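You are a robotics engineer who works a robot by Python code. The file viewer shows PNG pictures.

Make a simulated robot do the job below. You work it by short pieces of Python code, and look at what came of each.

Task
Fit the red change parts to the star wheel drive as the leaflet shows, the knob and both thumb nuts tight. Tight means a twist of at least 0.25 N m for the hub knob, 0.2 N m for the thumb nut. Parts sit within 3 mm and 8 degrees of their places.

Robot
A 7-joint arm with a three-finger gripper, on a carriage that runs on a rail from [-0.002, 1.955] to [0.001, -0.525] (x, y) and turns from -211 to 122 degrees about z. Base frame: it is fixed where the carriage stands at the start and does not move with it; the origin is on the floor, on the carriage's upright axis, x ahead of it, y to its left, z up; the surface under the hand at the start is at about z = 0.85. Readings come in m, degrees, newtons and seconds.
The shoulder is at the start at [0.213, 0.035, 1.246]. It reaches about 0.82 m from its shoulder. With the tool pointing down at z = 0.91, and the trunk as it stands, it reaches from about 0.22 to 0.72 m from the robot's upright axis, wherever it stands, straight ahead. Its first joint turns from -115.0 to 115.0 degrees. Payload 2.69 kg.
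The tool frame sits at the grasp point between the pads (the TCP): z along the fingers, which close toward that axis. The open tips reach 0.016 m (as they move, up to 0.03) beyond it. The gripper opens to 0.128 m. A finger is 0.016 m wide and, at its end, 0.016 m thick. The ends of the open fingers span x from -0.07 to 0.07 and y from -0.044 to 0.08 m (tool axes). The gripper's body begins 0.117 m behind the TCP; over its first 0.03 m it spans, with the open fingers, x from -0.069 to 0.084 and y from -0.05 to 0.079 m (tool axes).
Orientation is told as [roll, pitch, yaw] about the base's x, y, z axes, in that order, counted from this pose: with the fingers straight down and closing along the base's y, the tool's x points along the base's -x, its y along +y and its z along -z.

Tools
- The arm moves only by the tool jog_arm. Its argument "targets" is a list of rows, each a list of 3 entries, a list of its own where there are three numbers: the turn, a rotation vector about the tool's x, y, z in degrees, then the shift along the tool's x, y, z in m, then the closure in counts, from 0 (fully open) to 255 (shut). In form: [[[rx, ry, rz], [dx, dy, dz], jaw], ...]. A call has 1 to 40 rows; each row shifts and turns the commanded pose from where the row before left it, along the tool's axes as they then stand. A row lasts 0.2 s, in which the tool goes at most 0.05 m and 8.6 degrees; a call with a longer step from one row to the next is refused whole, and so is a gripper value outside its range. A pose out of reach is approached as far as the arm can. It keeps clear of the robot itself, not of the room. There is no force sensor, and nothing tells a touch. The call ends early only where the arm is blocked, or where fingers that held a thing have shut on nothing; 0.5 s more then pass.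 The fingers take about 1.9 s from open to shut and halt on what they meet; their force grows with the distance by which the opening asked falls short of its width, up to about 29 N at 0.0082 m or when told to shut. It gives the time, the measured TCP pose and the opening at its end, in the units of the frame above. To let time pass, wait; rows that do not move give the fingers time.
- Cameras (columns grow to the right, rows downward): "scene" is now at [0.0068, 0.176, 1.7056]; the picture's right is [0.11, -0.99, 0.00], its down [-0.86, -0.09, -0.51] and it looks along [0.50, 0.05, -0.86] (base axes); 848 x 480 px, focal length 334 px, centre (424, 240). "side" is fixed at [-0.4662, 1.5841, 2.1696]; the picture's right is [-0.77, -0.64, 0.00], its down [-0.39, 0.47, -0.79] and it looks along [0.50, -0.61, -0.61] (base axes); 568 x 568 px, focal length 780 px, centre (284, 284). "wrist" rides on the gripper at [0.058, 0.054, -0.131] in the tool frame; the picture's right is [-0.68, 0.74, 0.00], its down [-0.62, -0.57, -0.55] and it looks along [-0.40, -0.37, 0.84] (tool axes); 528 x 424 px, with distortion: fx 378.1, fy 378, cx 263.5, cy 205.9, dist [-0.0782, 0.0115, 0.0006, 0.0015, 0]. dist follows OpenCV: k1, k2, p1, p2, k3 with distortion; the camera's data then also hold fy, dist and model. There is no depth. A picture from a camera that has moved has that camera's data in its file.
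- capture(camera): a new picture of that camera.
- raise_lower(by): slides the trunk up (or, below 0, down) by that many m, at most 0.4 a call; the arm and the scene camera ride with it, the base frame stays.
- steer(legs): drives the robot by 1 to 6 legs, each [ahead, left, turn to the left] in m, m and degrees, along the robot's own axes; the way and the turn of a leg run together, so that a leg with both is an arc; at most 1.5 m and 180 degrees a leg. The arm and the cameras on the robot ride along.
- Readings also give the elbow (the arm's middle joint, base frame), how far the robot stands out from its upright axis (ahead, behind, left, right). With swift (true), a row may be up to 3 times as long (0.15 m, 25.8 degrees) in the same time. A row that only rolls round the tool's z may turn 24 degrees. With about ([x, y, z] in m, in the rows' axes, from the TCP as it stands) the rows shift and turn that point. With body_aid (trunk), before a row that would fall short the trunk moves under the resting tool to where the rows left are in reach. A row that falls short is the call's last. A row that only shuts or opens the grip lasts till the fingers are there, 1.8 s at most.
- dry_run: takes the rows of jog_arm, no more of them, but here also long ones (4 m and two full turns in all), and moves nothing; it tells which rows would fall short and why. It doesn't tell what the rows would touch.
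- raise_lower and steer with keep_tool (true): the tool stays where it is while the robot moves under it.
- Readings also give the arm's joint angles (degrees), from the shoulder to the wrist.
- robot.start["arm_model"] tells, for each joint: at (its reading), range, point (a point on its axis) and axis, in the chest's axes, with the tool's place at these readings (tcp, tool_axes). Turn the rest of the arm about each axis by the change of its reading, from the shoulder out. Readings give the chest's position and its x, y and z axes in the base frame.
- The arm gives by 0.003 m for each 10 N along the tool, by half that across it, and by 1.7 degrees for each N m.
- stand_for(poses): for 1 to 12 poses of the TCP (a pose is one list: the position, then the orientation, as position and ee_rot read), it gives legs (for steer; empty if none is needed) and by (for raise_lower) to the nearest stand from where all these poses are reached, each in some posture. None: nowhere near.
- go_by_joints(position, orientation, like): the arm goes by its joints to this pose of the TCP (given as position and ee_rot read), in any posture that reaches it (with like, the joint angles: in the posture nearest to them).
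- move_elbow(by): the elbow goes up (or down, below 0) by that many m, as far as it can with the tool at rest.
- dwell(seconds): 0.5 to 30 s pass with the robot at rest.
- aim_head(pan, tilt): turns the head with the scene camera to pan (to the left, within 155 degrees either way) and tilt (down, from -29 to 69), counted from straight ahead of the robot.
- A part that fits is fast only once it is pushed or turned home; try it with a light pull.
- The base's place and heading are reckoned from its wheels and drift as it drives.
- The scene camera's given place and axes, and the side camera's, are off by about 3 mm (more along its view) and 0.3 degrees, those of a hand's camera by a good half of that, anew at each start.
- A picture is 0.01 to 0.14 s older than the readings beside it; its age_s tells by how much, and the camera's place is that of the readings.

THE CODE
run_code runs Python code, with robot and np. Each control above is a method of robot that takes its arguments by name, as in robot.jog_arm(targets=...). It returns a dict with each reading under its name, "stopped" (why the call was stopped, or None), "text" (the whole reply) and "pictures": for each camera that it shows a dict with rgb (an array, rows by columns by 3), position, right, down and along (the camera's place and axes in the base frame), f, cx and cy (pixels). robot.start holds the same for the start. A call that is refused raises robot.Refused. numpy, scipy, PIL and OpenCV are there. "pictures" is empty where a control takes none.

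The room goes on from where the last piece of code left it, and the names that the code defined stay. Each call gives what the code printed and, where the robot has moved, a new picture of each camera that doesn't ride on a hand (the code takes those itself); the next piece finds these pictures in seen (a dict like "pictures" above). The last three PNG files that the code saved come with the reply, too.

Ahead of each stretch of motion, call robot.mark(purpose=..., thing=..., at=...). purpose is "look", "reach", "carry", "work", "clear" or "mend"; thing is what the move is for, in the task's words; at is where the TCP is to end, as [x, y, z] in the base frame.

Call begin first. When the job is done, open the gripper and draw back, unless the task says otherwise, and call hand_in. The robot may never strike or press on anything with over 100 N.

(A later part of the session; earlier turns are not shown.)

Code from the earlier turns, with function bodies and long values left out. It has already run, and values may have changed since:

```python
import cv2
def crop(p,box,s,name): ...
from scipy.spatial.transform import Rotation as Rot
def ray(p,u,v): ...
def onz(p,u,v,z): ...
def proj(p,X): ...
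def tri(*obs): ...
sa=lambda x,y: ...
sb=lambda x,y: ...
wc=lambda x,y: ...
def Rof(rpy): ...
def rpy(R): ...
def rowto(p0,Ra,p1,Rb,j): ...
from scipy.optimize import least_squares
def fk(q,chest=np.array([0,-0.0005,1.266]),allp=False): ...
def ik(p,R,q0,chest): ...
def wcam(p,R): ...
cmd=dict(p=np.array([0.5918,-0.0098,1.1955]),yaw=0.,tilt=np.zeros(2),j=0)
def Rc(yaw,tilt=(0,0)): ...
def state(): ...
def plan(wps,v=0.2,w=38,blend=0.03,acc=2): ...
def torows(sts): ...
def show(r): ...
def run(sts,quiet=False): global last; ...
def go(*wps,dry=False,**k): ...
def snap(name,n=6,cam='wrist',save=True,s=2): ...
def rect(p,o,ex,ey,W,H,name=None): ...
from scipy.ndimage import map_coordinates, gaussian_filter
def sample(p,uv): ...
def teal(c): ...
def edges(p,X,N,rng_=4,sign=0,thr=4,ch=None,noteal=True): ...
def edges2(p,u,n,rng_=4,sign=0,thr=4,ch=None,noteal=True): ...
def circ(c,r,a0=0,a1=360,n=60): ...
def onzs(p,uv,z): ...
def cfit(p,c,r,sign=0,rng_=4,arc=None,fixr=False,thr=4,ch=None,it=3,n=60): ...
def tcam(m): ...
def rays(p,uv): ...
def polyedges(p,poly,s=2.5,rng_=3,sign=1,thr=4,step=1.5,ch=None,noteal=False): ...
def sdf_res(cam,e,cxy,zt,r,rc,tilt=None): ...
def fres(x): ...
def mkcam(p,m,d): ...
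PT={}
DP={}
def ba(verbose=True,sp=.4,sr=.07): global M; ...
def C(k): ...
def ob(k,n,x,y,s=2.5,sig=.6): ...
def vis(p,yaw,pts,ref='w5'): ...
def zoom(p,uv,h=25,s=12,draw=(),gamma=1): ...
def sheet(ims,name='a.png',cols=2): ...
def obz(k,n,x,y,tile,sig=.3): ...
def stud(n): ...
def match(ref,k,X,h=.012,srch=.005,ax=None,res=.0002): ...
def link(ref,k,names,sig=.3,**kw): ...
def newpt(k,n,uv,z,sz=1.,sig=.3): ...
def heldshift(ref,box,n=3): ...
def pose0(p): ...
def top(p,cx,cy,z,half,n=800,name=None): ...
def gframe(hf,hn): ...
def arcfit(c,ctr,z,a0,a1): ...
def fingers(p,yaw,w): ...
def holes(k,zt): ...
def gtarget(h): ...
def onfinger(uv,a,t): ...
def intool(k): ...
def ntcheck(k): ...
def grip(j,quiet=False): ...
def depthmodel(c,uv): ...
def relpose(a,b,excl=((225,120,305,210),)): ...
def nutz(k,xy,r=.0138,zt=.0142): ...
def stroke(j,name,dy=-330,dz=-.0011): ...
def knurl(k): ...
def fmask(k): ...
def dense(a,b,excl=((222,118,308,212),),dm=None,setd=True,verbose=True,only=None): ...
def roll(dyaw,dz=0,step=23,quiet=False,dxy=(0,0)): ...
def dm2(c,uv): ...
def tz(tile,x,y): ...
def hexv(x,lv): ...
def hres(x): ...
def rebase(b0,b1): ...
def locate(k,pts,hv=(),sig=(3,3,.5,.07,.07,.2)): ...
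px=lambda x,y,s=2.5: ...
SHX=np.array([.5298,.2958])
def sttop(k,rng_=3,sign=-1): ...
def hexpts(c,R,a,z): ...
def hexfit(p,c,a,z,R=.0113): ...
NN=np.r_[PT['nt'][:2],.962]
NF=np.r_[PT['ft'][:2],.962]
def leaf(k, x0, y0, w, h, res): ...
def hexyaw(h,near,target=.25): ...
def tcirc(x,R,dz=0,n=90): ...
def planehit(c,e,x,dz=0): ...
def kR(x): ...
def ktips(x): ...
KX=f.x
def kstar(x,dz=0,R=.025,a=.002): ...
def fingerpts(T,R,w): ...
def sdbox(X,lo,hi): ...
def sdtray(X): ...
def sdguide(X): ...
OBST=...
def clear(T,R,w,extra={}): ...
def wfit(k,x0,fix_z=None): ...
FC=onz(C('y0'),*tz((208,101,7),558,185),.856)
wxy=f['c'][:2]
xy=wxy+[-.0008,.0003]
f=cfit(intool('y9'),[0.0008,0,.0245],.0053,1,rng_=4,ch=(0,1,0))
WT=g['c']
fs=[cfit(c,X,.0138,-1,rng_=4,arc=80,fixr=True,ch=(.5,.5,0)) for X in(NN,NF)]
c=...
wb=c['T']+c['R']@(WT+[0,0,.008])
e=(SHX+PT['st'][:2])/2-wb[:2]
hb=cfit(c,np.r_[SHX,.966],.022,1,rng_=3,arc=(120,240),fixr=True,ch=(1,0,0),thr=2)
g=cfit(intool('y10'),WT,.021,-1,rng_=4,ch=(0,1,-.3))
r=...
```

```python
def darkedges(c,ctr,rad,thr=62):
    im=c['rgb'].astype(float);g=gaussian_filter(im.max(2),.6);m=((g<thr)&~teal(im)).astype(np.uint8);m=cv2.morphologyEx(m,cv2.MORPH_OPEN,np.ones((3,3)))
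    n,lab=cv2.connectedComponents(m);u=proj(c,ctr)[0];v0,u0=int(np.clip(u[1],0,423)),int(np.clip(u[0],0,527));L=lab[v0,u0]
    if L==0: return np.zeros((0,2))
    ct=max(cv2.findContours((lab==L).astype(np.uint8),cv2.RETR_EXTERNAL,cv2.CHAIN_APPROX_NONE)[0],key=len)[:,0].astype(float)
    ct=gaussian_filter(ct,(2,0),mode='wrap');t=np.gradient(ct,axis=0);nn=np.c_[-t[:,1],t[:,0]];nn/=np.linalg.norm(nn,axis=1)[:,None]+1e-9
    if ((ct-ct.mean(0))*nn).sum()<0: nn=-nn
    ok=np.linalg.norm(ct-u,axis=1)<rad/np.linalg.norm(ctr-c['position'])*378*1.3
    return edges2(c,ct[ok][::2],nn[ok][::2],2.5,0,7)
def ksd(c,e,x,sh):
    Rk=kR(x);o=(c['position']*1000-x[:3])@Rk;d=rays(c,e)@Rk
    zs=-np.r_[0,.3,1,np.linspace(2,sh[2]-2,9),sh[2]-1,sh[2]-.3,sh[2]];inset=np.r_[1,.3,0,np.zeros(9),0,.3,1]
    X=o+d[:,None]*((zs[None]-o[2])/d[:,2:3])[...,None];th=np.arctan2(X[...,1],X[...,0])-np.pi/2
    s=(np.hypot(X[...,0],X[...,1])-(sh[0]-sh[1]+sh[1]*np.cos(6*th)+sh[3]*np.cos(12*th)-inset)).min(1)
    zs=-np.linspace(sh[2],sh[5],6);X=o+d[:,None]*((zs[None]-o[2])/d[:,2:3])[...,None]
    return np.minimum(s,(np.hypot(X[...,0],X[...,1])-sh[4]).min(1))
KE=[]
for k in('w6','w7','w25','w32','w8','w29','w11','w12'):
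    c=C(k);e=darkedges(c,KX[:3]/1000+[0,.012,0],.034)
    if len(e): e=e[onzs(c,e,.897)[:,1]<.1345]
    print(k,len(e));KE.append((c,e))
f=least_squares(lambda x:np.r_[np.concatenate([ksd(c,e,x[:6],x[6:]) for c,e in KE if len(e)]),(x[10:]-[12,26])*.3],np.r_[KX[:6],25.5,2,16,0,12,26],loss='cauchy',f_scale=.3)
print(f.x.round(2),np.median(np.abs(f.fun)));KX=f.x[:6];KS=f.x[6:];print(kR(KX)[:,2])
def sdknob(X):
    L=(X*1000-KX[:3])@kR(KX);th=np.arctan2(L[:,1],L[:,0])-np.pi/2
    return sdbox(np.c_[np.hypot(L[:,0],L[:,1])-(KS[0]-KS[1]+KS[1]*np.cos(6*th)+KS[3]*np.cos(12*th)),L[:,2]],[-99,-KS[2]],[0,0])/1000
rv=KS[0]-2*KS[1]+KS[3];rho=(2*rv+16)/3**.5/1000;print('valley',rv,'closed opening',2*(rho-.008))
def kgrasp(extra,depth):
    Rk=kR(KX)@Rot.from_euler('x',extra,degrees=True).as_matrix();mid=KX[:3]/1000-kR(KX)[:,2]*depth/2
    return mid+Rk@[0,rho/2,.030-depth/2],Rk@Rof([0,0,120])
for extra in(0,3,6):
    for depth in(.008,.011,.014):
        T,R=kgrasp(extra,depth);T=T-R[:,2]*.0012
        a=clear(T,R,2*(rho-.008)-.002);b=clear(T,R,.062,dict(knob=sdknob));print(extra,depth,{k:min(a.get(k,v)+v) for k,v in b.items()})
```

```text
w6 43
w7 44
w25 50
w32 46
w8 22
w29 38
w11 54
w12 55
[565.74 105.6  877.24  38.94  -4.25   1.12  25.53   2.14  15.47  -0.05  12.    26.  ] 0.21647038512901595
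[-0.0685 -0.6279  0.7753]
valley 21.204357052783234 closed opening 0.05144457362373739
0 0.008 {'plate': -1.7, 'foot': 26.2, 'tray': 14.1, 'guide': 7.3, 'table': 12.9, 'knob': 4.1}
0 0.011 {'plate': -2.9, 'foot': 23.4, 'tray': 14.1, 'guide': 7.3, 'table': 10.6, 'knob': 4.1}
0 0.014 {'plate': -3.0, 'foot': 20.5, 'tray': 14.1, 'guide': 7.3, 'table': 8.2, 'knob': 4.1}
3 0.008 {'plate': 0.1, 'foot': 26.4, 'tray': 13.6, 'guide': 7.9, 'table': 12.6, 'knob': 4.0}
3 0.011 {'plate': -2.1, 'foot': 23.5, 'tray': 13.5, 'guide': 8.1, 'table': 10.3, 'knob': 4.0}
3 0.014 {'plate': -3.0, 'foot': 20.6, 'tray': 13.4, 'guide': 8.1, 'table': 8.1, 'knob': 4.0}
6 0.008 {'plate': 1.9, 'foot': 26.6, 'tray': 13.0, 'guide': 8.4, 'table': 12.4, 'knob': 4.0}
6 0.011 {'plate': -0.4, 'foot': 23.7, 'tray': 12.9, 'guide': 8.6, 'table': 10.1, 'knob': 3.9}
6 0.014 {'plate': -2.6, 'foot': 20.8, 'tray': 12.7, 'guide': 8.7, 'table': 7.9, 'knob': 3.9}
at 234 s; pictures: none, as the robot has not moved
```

```python
def decomp(R,near):
    n=-R[:,2];ax=np.cross([0,0,1],n);s=np.linalg.norm(ax);t=ax/s*np.degrees(np.arctan2(s,n[2])) if s>1e-9 else np.zeros(3)
    y=rpy(Rot.from_rotvec(t,degrees=True).as_matrix().T@R)[2];return y+360*round((near-y)/360),t[:2]
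T,R=kgrasp(7.5,.0105);yk,tk=decomp(R,120);print(T,yk,tk)
robot.mark(purpose='clear',thing='brass washer',at=[0.53,0.296,1.06])
grip(140,True);snap('y12',save=False)
r=go(dict(z=1.06,j=131,yaw=15),v=.12);snap('y13',s=2)
robot.mark(purpose='reach',thing='hub knob',at=[float(x) for x in T])
pb=np.array(r['position']);r=robot.steer(legs=[[0,-0.25,0]]);last=r;cmd['p'][:2]+=(np.array(r['position'])-pb)[:2];show(r);print(r['robot x, y, heading'])
wp=[dict(p=T-R[:,2]*.11,yaw=yk,tilt=tk,b=.04),dict(p=T-R[:,2]*.04)]
go(*wp,dict(p=T),dry=True)
go(*wp,dict(p=T),dict(p=T-R[:,2]*.06),dict(p=[.55,.1,1.11],yaw=150,tilt=[15,0]),dict(p=[.53,.296,1.1],yaw=170,tilt=[0,0]),dry=True)
s=plan(wp,w=42)
for x in s: print(x.round(3),min(min(v) for v in clear(x[:3],Rc(x[3],x[4:6]),.062).values()))
```

```text
[0.5637 0.1026 0.9023] 121.46574410420305 [46.448  -3.9883]
t 236.2 p [0.53, 0.2965, 1.0599] rot [0.1, 0.1, 14.9] w 0.0608 q [18.4, 2.5, 19.4, 103.1, -18.6, 67.6, -54.2] stop None | cmd [0.5304 0.2965 1.06  ] 15.0 131 err mm [-0.4  0.  -0.1]
t 238.3 p [0.5305, 0.0445, 1.0609] rot [0.1, 0.1, 14.9] w 0.0608 q [18.3, 2.5, 19.5, 103.0, -18.6, 67.6, -54.2] stop None | cmd [0.5309 0.0445 1.06  ] 15.0 131 err mm [-0.4  0.   0.9]
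[-0.0036, 0.2208, -0.1]
20 would fall short: row 16, 17 (row 16: joint 7 at its end (1 is at the shoulder); short by 0.009 m and 6.0 degrees; another posture of the arm reaches the last pose; with body_aid the robot looks for a place from which the rows are in reach)
31 would fall short: row 16, 17, 21, 23, 24, 25, 30, 31 (row 16: joint 7 at its end (1 is at the shoulder); short by 0.01 m and 7.0 degrees; another posture of the arm reaches the last pose; with body_aid the robot looks for a place from which the rows are in reach)
[  0.531   0.044   1.058  17.535   1.106   0.1   131.   ] 108.2
[  0.533   0.043   1.054  22.606   3.318  -0.099 131.   ] 107.1
[  0.535   0.041   1.048  30.212   6.636  -0.398 131.   ] 105.7
[  0.536   0.04    1.042  37.817   9.955  -0.698 131.   ] 104.7
[  0.538   0.038   1.037  45.423  13.273  -0.997 131.   ] 104.1
[  0.54    0.037   1.031  53.029  16.591  -1.296 131.   ] 103.7
[  0.542   0.035   1.025  60.635  19.909  -1.595 131.   ] 103.7
[  0.544   0.034   1.019  68.24   23.227  -1.894 131.   ] 103.4
[  0.546   0.032   1.013  75.846  26.545  -2.194 131.   ] 99.9
[  0.548   0.031   1.007  83.452  29.864  -2.493 131.   ] 96.7
[  0.55    0.03    1.     91.058  33.182  -2.792 131.   ] 93.4
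[  0.551   0.03    0.993  98.664  36.5    -3.091 131.   ] 89.6
[  0.554   0.031   0.985 106.269  39.818  -3.39  131.   ] 85.0
[  0.556   0.034   0.975 113.875  43.136  -3.69  131.   ] 78.2
[  0.559   0.045   0.957 121.24   46.35   -3.979 131.   ] 59.6
[  0.56    0.064   0.939 121.466  46.448  -3.988 131.   ] 35.3
[  0.561   0.074   0.93  121.466  46.448  -3.988 131.   ] 24.6
at 238 s; pictures: scene, side, y13.png
```

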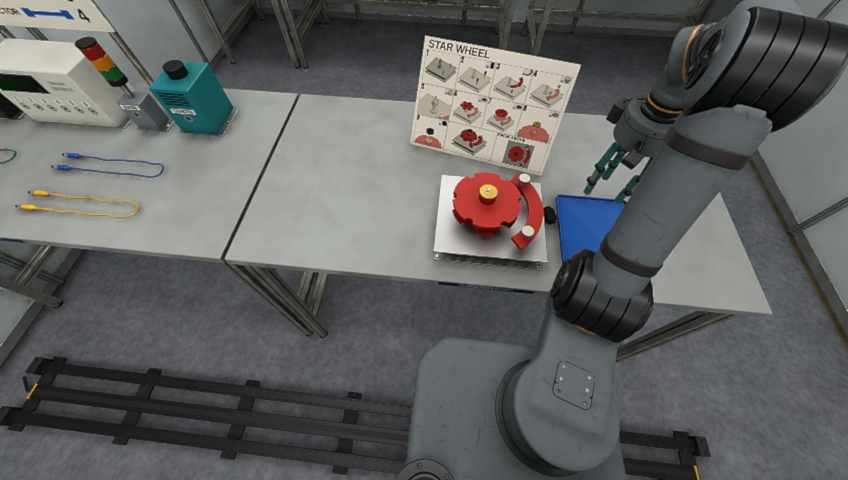

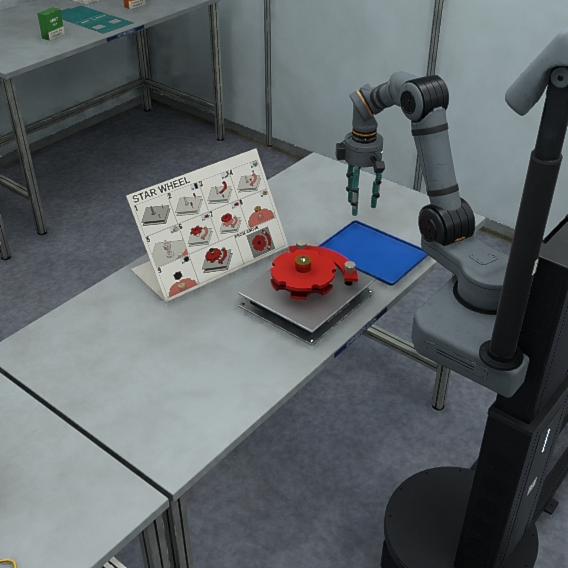

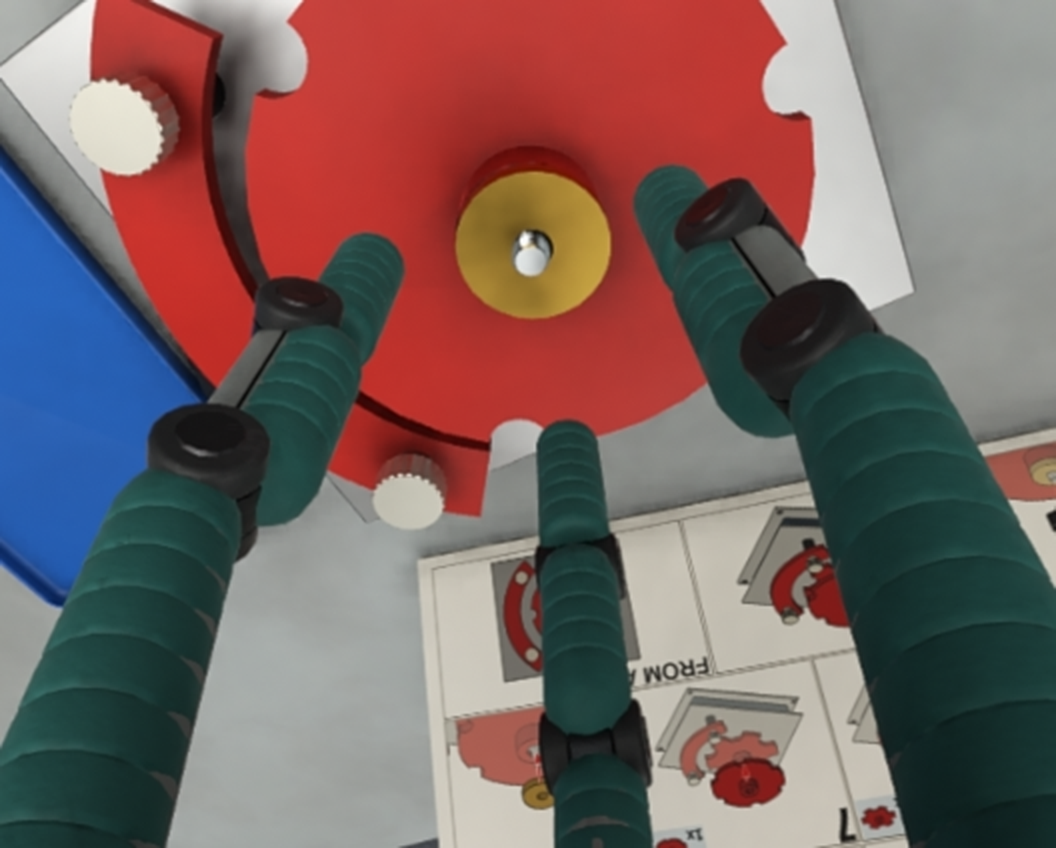

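```python
ims=[]
for dy in(0,-120):
    R_=R@Rot.from_euler('z',-dy,degrees=True).as_matrix();y_,t_=decomp(R_,120+dy);print(y_,t_)
    wp=[dict(p=T-R[:,2]*.11,yaw=y_,tilt=t_,b=.04),dict(p=T-R[:,2]*.04)]
    go(*wp,dict(p=T),dict(p=T-R[:,2]*.06),dict(p=[.55,.1,1.11],yaw=90,tilt=[15,0]),dict(p=[.53,.296,1.1],yaw=150,tilt=[0,0]),dry=True)
    ims.append(zoom(intool('w3'),(265,170),h=110,s=3,draw=[(kstar(KX,d)-T)@R_ for d in(0,-.016)]))
    print(ik(T,R_,np.array(last['joint angles']),np.array(last['chest position'])))
sheet(ims)
```

```text
121.46574410420305 [46.448  -3.9883]
34 would fall short: row 16, 17 (row 16: joint 7 at its end (1 is at the shoulder); short by 0.01 m and 7.0 degrees; another posture of the arm reaches the last pose; with body_aid the robot looks for a place from which the rows are in reach)
(array([  97.1524,  -81.121 ,   96.8626,    2.    ,    9.1054,  108.3927, -172.    ]), np.float64(24.860724599751943))
1.465744104203065 [46.448  -3.9883]
32 every row is in reach
(array([ 26.8227,   8.7471,  62.9693,  85.1516,  20.1266,  79.4443, -89.4145]), np.float64(2.2810458647308084e-05))
tile (155, 60, 3)
tile (155, 60, 3)
at 238 s; pictures: scene, side, a.png
```

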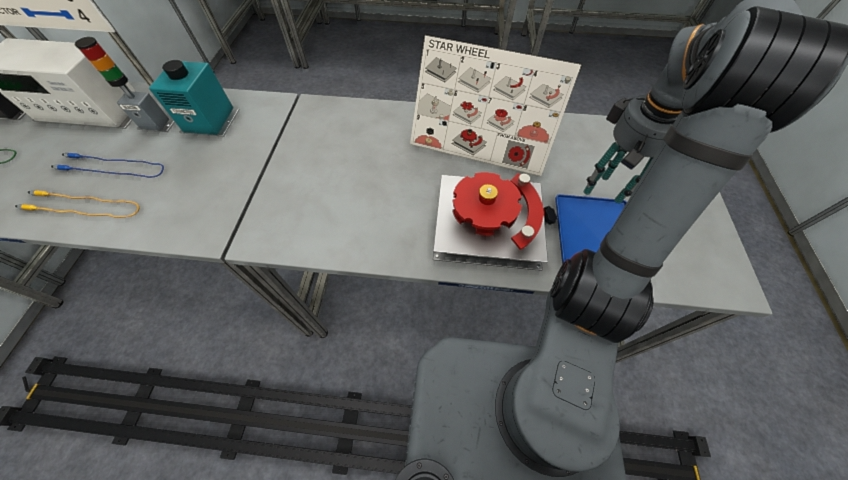

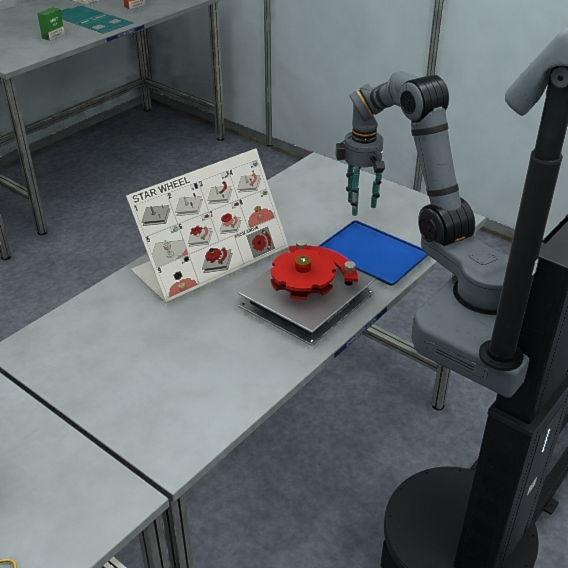

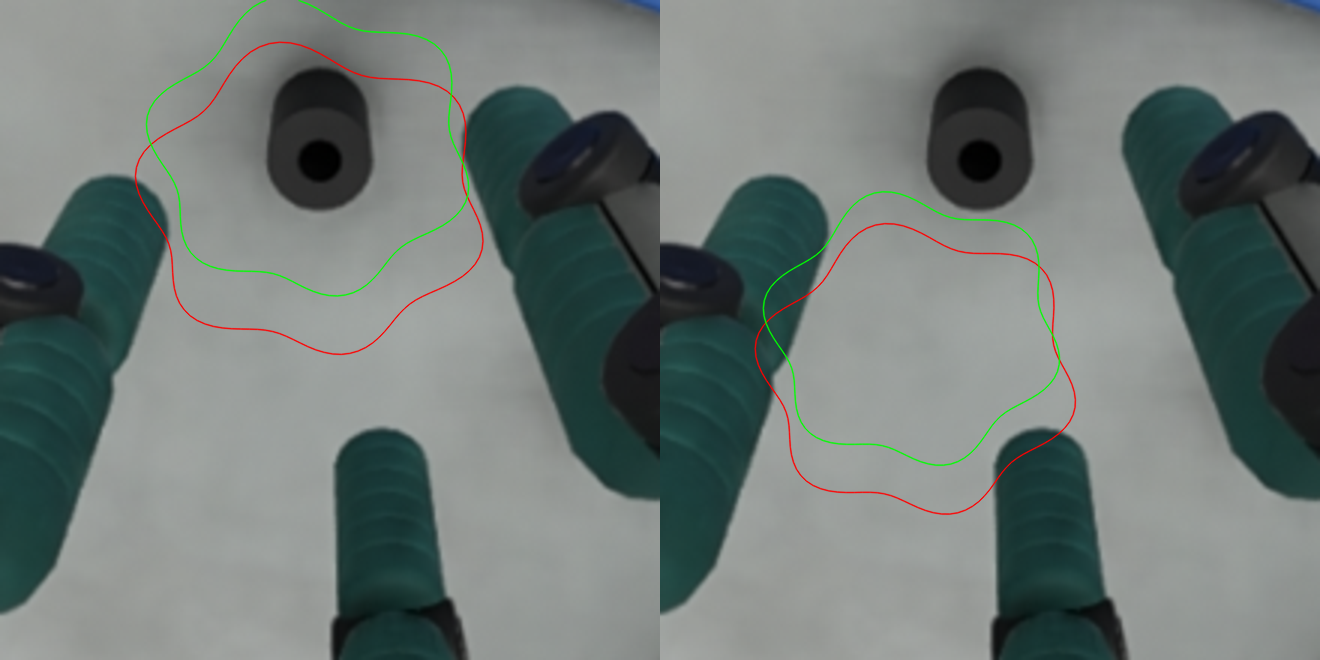

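```python
r=go(*wp,w=36,v=.15)
snap('z0',s=2.5);c=C('z0')
sheet([zoom(c,proj(c,KX[:3]/1000)[0],h=70,s=6,gamma=.6,draw=[kstar(KX),kstar(KX,-.016)])],cols=1)
print((proj(c,[PT['c3'],PT['c4'],FC,NF,NN])+.5)*2.5)
```

```text
t 241.7 p [0.5614, 0.0755, 0.929] rot [46.4, -4.6, -0.9] w 0.0608 q [32.7, 3.8, 60.8, 82.1, 16.5, 84.7, -87.9] stop None | cmd [0.5612 0.0736 0.9298] 1.5 131 err mm [ 0.2  1.9 -0.8]
tile (172, 80, 6)
[[ 947.6475  509.0381]
 [  70.5087 -527.6964]
 [  41.6383 -325.1153]
 [1208.8519  152.1241]
 [ 737.4862 -775.9081]]
at 242 s; pictures: scene, side, z0.png, a.png
```

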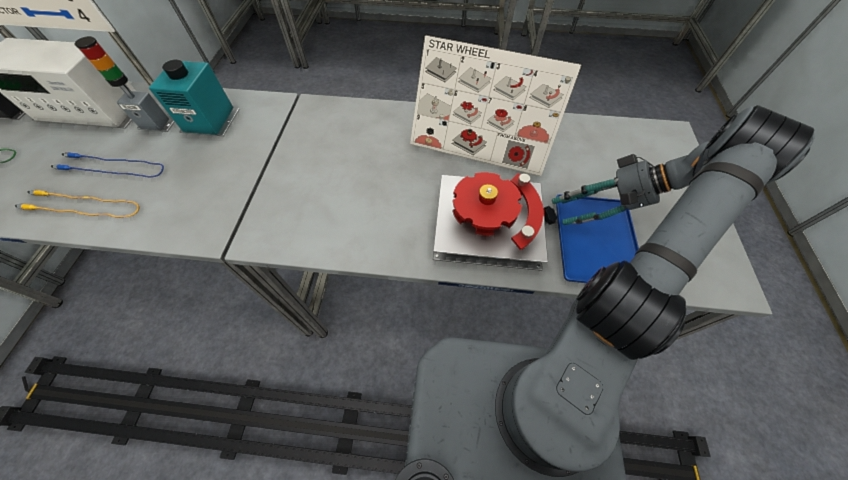

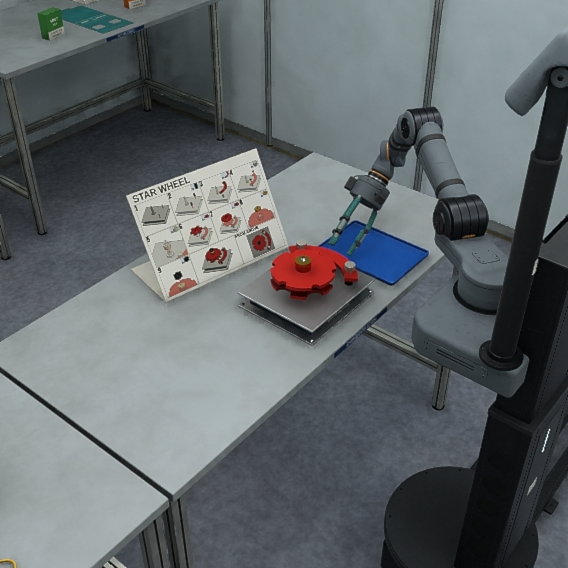

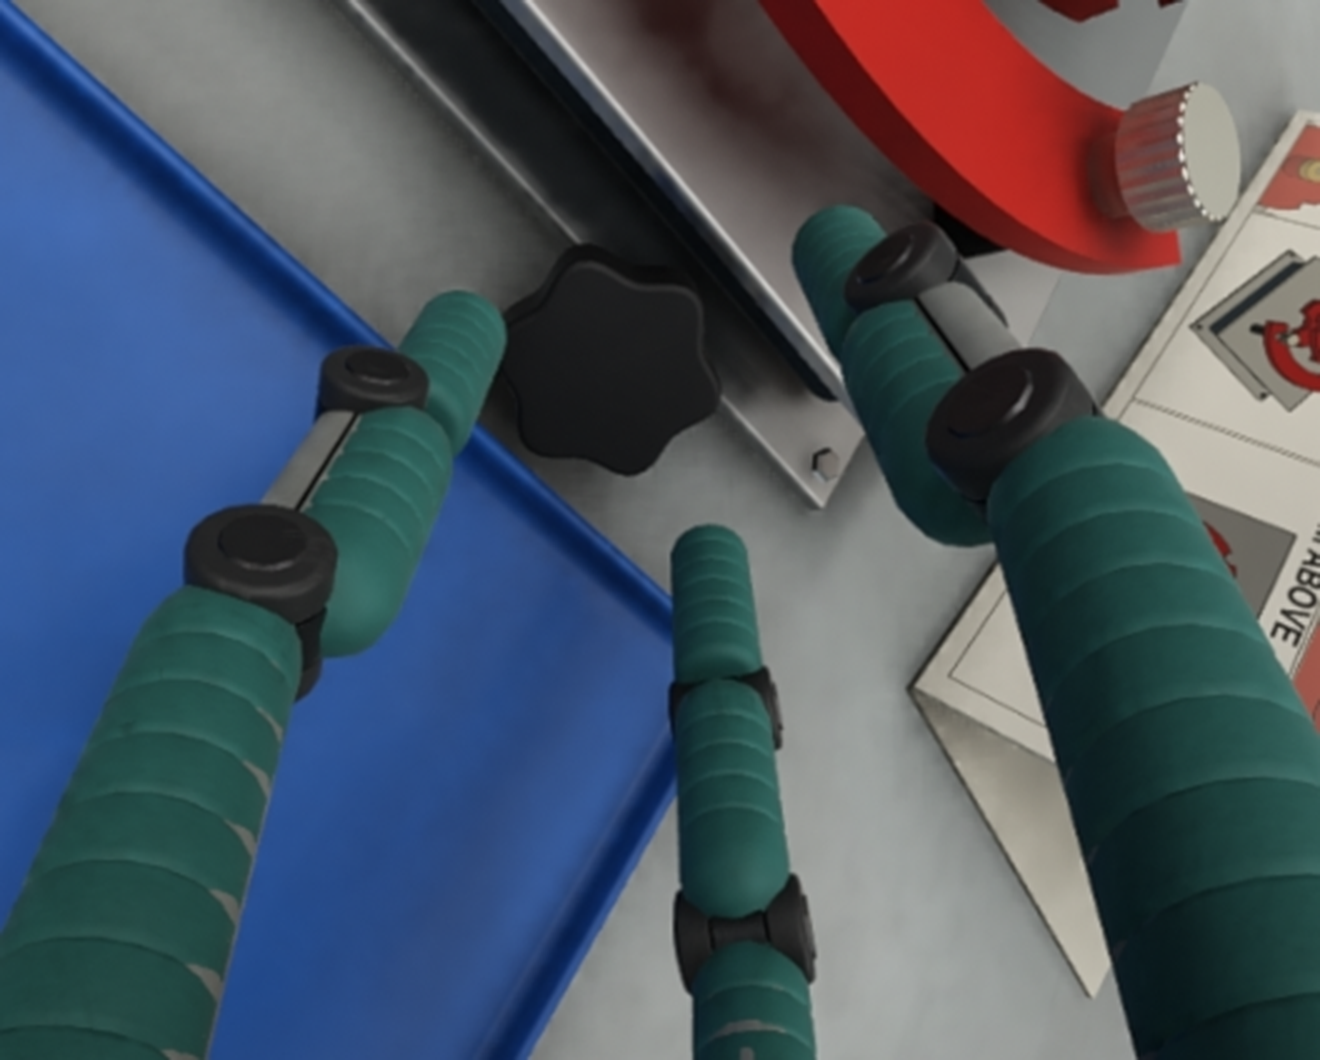

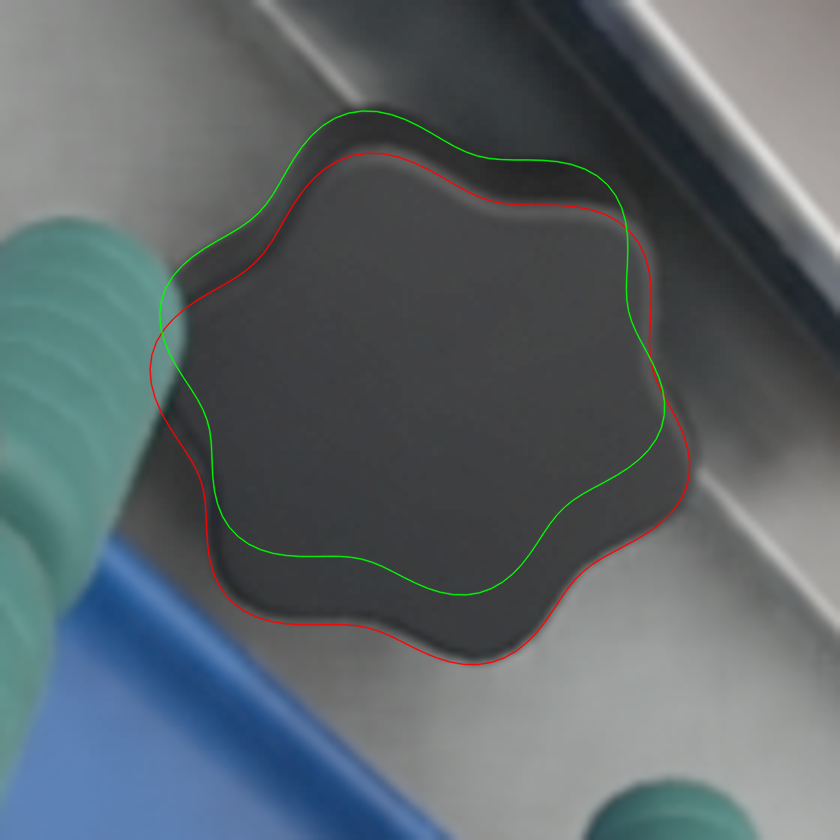

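```python
c=locate('z0',[(NF,px(1209,151),.8),(PT['lfc'],px(907,689),1.5),(KX[:3]/1000,proj(C('z0'),KX[:3]/1000)[0]+[.8,-.6],.5)])
e=c['T']-cmd['p'];print(e)
r=go(dict(p=T-e*.7),v=.04);snap('z1',s=2)
if np.linalg.norm(np.array(r['position'])-cmd['p'])<.0035:
    r=grip(180);snap('z2',save=False);DP['z2']=DP['z0'];c=C('z2')
    sheet([zoom(c,(265,170),h=110,s=4,gamma=.6,draw=[kstar(KX),kstar(KX,-.016)])],cols=1)
```

```text
locate z0 [-0.12 -0.56  0.06  0.01 -0.    0.05] [ 0.3  0.2  0.9 -1.  -0.3  0.1] [0.5616 0.075  0.9293] [46.42 -4.62 -0.79]
[ 0.0004  0.0014 -0.0005]
t 243.3 p [0.5651, 0.1043, 0.9019] rot [46.4, -4.6, -0.8] w 0.0608 q [29.9, 4.3, 63.1, 85.6, 21.9, 78.3, -88.8] stop None | cmd [0.5634 0.1016 0.9027] 1.5 131 err mm [ 1.7  2.7 -0.8]
t 248.5 p [0.5643, 0.1032, 0.9019] rot [46.4, -4.6, -0.8] w 0.0564 q [30.0, 4.3, 63.2, 85.4, 21.7, 78.4, -88.7] stop None | cmd [0.5634 0.1016 0.9027] 1.5 180 err mm [ 0.9  1.6 -0.8]
tile (155, 60, 4)
at 249 s; pictures: scene, side, z1.png, a.png
```

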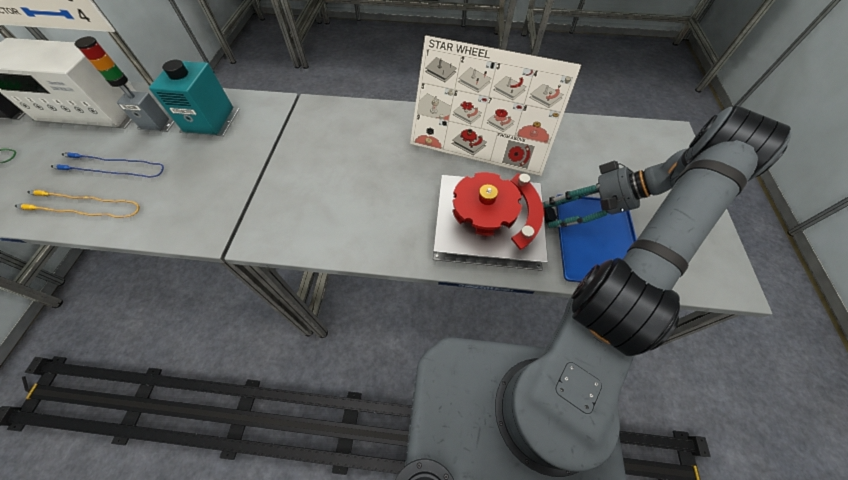

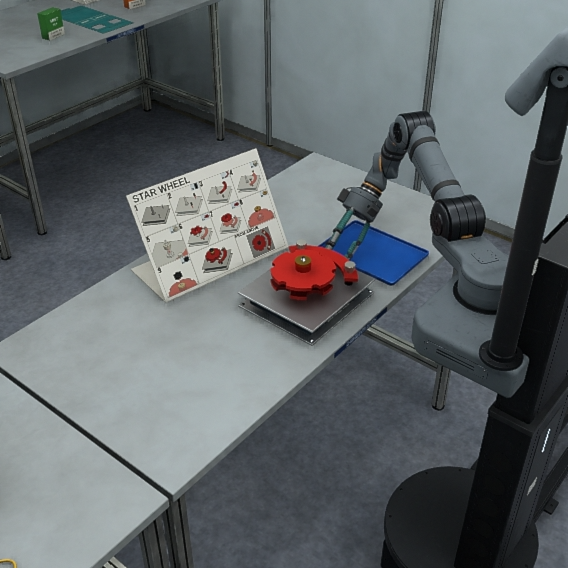

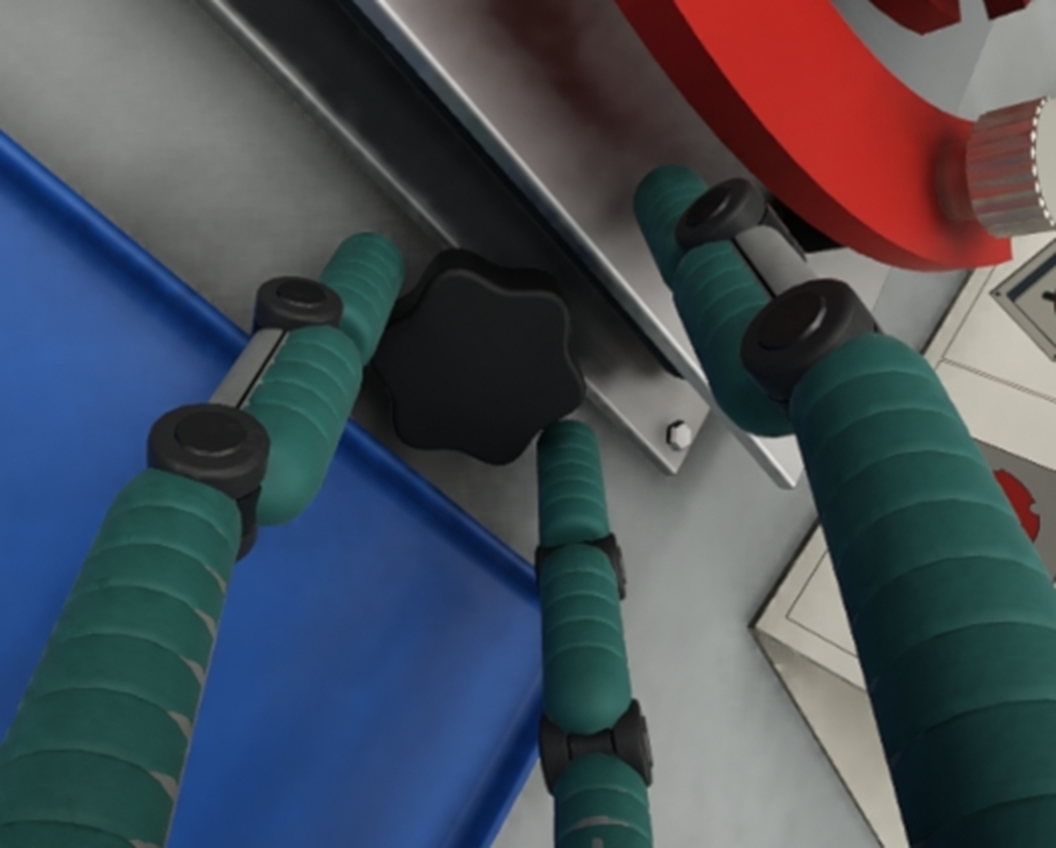

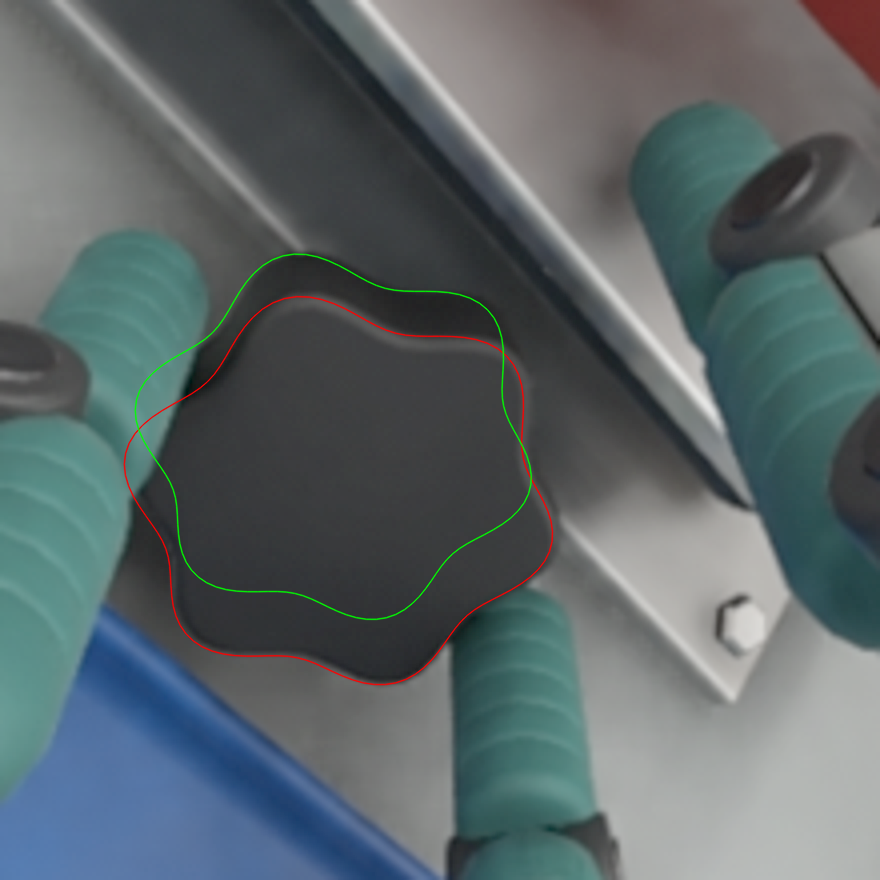

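```python
robot.mark(purpose='carry',thing='hub knob onto the shaft',at=[0.53,0.296,1.045])
r=go(dict(p=cmd['p']+[0,-.004,.012]),v=.03);snap('z3',save=False)
sheet([zoom(intool(k),(265,170),h=100,s=3,gamma=.6) for k in('z2','z3')])
```

```text
t 250.3 p [0.5651, 0.1004, 0.9149] rot [46.4, -4.6, -0.8] w 0.0564 q [30.4, 4.1, 61.4, 85.6, 20.6, 80.0, -88.2] stop None | cmd [0.5634 0.0976 0.9147] 1.5 180 err mm [1.7 2.8 0.2]
tile (165, 70, 3)
tile (165, 70, 3)
at 251 s; pictures: scene, side, a.png
```

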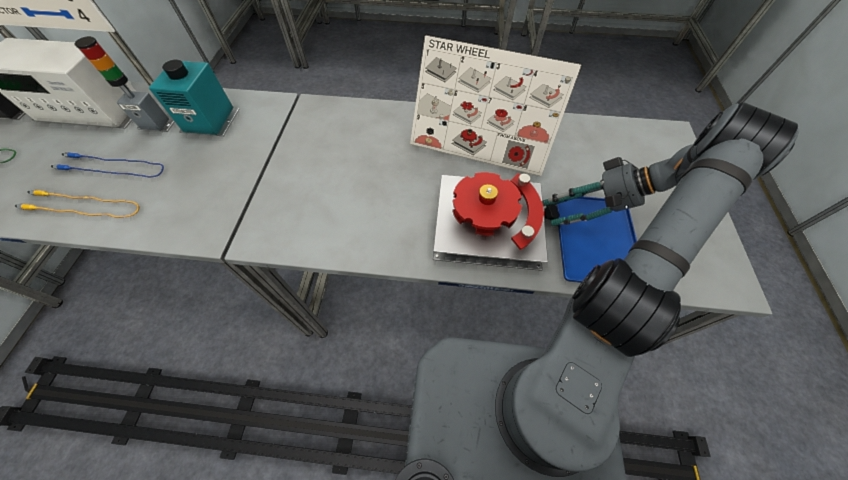

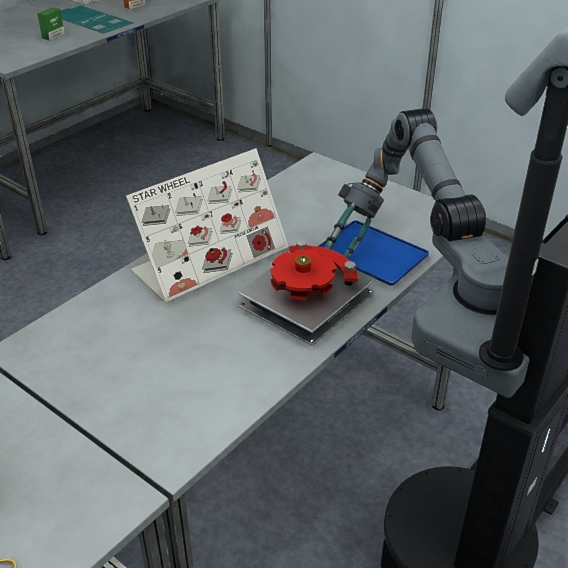

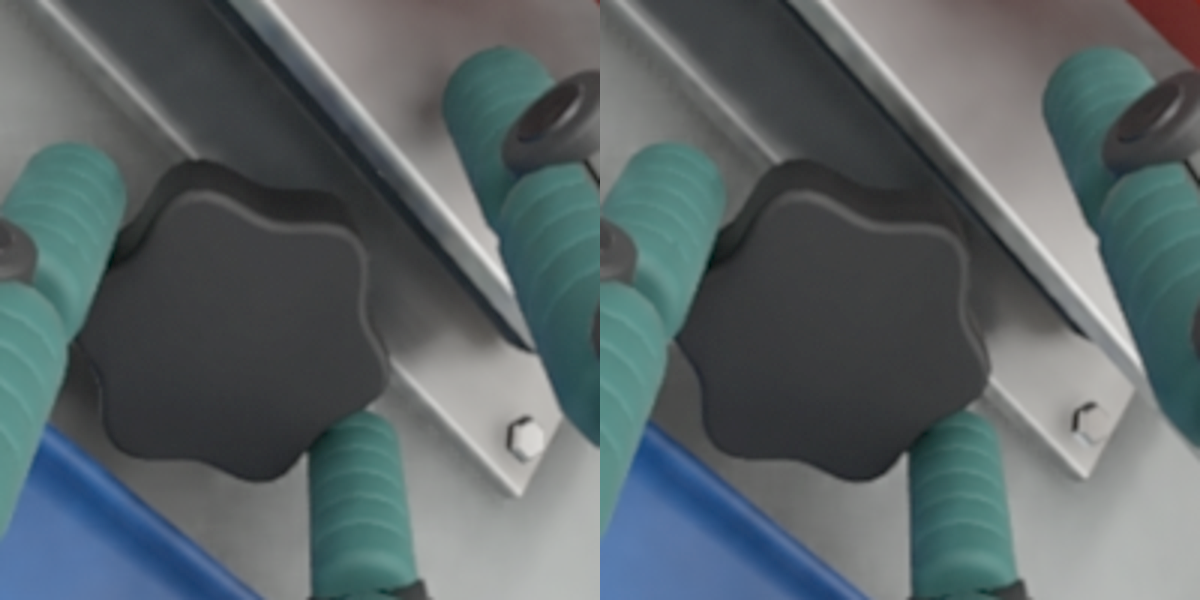

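```python
import inspect
print(OBST.keys())
snap('z4');snap('sc_z4',cam='scene',s=1.6);snap('si_z4',cam='side',s=2)
```

```text
dict_keys(['plate', 'foot', 'tray', 'guide', 'table'])
at 255 s; pictures: z4.png, sc_z4.png, si_z4.png
```

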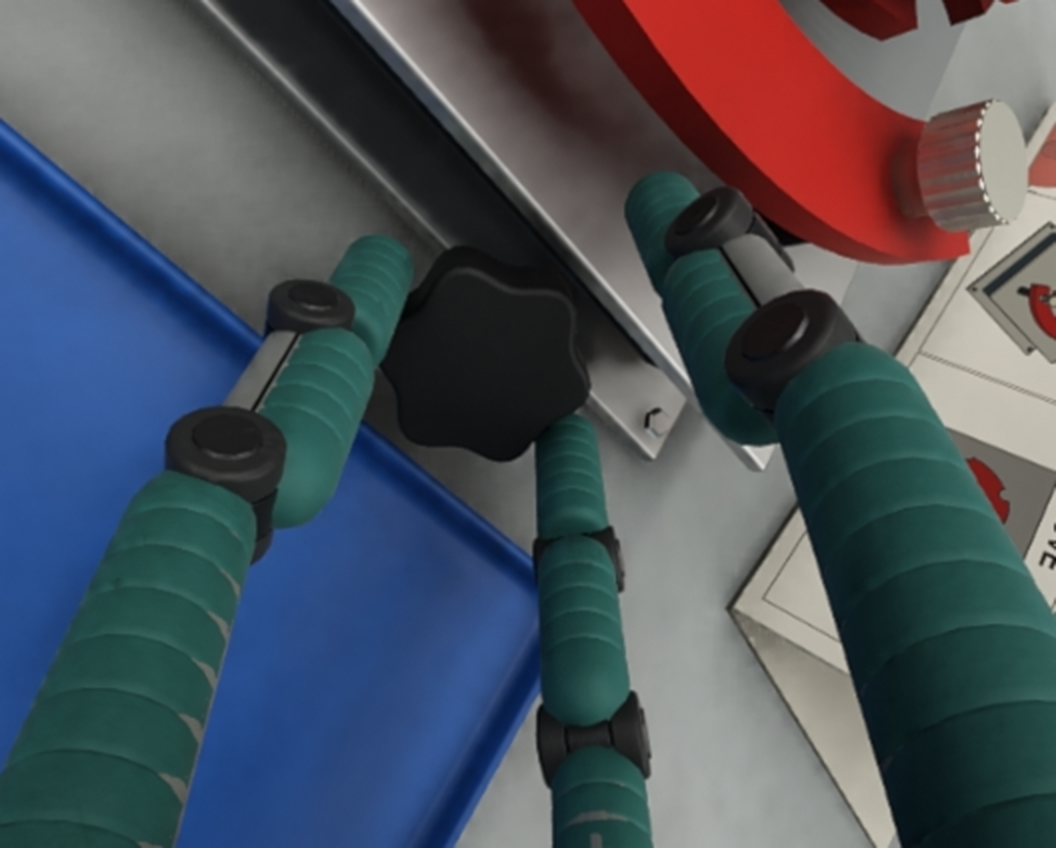

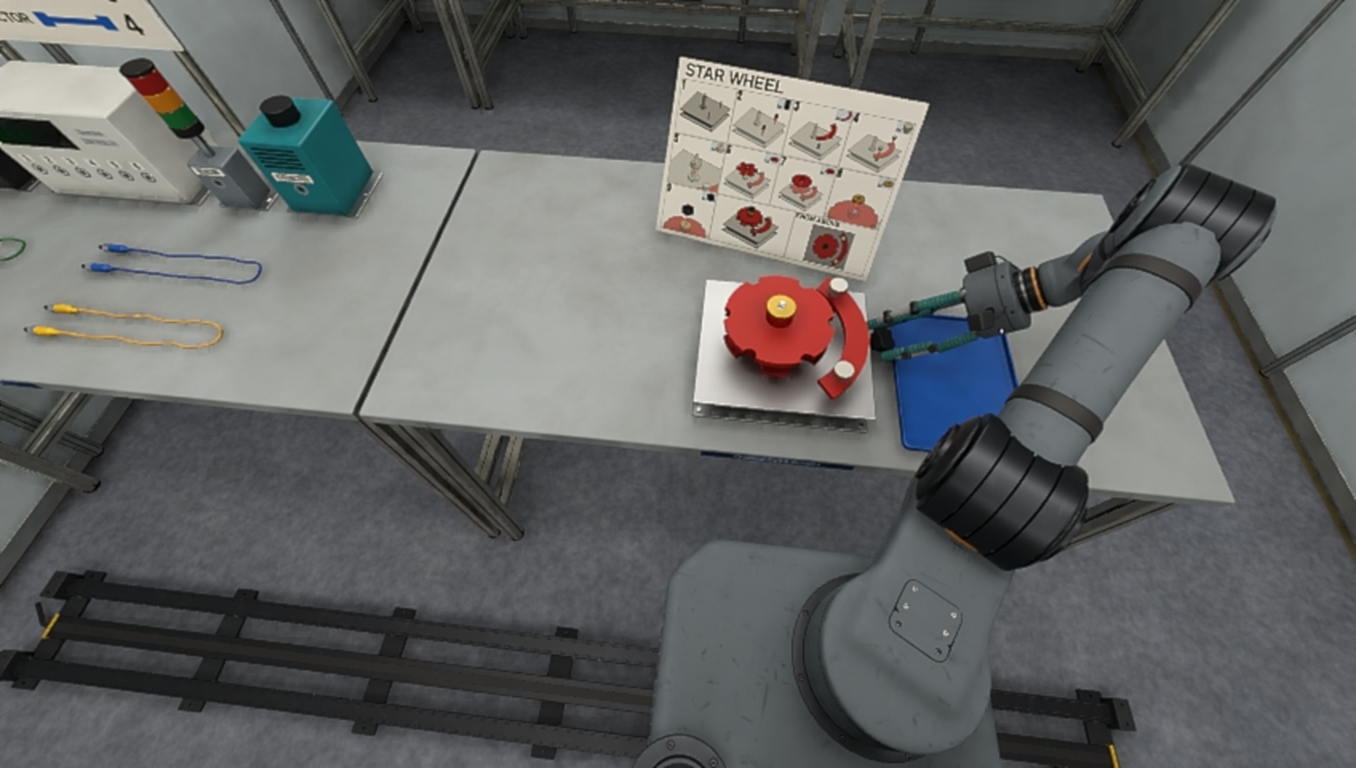

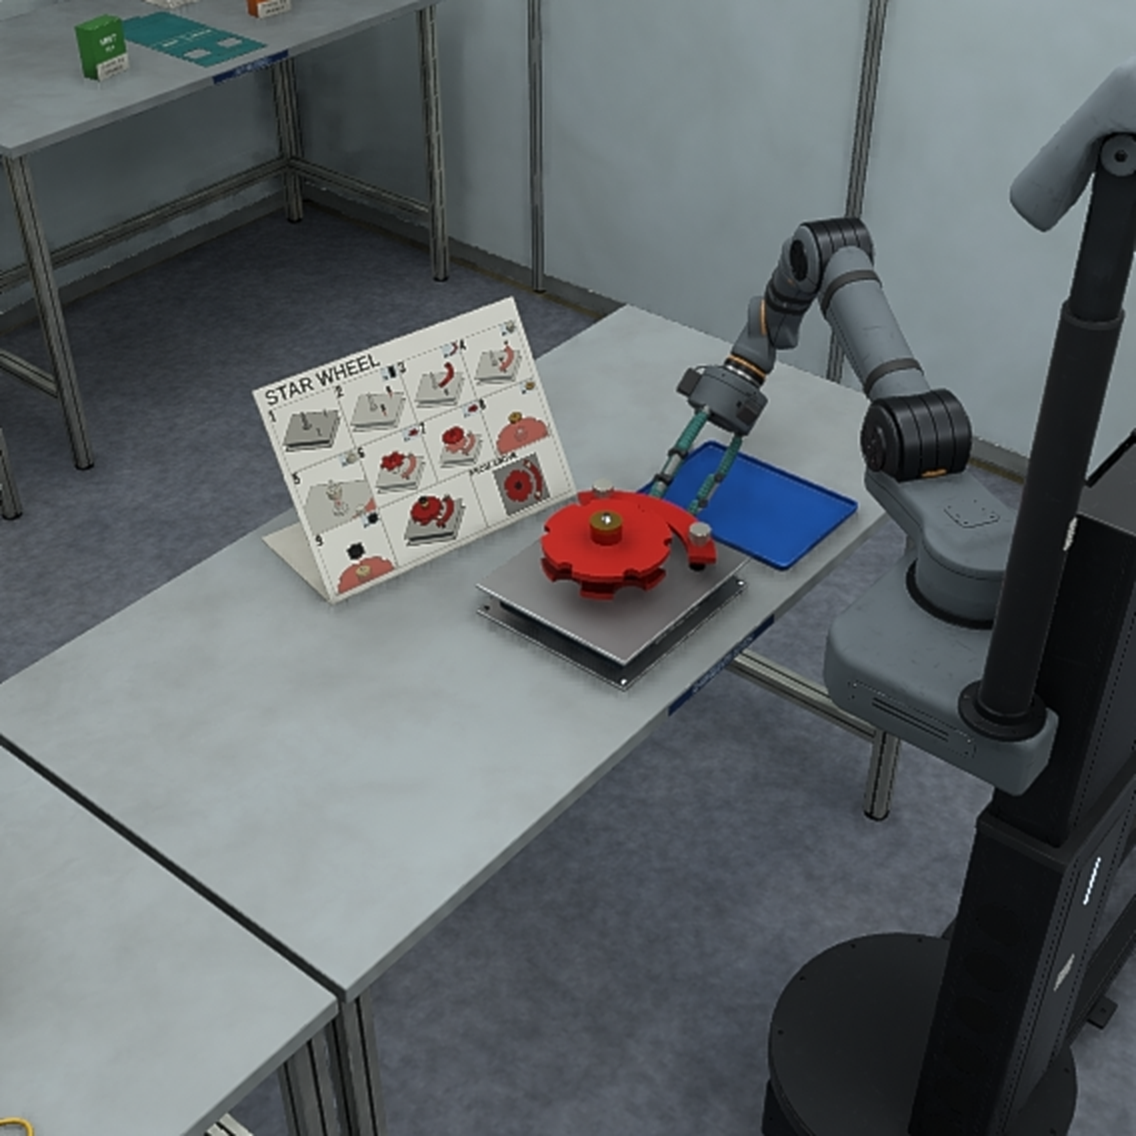

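```python
c=C('z2'); kt=c['R'].T@(KX[:3]/1000-c['T']); Rk_t=c['R'].T@kR(KX); ka=Rk_t[:,2]
print(kt,ka,np.degrees(np.arccos(-ka[2])))
def upright(yaw,ka):
    R0=Rc(yaw);a=R0@ka;ax=np.cross(a,[0,0,1]);s=np.linalg.norm(ax)
    t=ax/s*np.degrees(np.arctan2(s,a[2]));return t[:2]
def kpose(yaw,bottom,kt,ka,H=.026):
    t=upright(yaw,ka);R=Rc(yaw,t);return np.array(bottom)-R@(kt-H*ka),t
def sdcyl(c,r,z0,z1):
    def f(X):
        a=np.hypot(X[:,0]-c[0],X[:,1]-c[1])-r;b=np.maximum(z0-X[:,2],X[:,2]-z1)
        return np.minimum(np.maximum(a,b),0)+np.hypot(np.maximum(a,0),np.maximum(b,0))
    return f
EX=dict(wheel=sdcyl(SHX,.085,.9,.966),hub=sdcyl(SHX,.021,.9,.9935),stud=sdcyl(SHX,.005,.9,1.0022),nf=sdcyl((.6111,.1985),.014,.9,.962),nn=sdcyl((.4488,.1985),.014,.9,.962))
kp=np.vstack([circ([0,0,0],.0255),circ([0,0,-.016],.0255),circ([0,0,-.028],.012)])@Rk_t.T+kt
ph,th=kpose(155,[SHX[0],SHX[1],1.0022+.014],kt,ka);print(ph,th)
R=Rc(cmd['yaw'],cmd['tilt'])
wps=[dict(p=cmd['p']-R[:,2]*.03+[0,0,.012],b=.02),dict(p=[.556,.115,1.04],yaw=35,tilt=[30,-2],b=.06),dict(p=ph+[0,-.025,.014],yaw=145,tilt=th,b=.025),dict(p=ph,yaw=155,tilt=th)]
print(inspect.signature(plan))
sts=plan(wps,v=.12,w=40)
for s in sts:
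    R=Rc(s[3],s[4:6]);cl=clear(s[:3],R,.0564,EX);K=kp@R.T+s[:3]
    kk={k:round(float(f(K).min()*1000),1) for k,f in {**OBST,**EX}.items()}
    print(s.round(3),min((min(v),k) for k,v in cl.items()),min((v,k) for k,v in kk.items()))
go(*wps,v=.12,w=40,dry=True)
```

```text
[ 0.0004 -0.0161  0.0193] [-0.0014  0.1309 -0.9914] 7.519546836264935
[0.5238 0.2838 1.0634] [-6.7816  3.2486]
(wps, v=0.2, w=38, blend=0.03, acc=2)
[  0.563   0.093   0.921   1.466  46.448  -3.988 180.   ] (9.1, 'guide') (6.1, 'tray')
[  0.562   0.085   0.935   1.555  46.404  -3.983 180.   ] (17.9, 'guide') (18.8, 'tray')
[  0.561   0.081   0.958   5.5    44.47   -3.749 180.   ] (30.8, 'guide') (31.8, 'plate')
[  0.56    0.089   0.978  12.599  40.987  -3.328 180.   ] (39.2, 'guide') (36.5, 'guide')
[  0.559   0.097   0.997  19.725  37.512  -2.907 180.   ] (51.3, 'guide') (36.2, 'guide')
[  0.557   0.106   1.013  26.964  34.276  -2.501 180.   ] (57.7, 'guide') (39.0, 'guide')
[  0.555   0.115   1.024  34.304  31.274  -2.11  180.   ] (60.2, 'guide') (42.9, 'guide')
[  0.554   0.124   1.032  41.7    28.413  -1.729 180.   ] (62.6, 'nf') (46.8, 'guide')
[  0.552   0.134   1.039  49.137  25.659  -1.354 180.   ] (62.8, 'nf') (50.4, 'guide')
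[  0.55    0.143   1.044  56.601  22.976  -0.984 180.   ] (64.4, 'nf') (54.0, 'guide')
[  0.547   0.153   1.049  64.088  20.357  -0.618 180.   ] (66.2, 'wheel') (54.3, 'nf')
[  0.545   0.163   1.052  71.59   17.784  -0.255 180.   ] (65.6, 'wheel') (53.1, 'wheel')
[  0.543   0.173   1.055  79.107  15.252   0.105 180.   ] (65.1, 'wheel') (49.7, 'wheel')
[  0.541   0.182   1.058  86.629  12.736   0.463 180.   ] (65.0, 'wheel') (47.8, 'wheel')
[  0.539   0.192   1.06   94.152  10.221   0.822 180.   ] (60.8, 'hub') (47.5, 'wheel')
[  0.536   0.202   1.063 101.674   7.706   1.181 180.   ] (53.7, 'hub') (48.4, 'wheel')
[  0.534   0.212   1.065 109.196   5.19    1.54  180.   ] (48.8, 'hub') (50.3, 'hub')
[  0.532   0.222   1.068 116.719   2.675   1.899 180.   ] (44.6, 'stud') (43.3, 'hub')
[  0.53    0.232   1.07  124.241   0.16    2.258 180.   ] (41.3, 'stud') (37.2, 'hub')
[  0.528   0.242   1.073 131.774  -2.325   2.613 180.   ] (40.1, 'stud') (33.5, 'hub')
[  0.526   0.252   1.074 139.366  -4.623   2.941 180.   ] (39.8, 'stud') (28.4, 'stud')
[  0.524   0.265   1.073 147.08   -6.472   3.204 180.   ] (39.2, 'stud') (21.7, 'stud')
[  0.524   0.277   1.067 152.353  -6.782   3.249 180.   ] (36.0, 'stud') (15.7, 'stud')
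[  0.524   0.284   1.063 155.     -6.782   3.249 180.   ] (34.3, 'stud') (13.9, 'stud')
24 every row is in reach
at 257 s; pictures: scene, side
```

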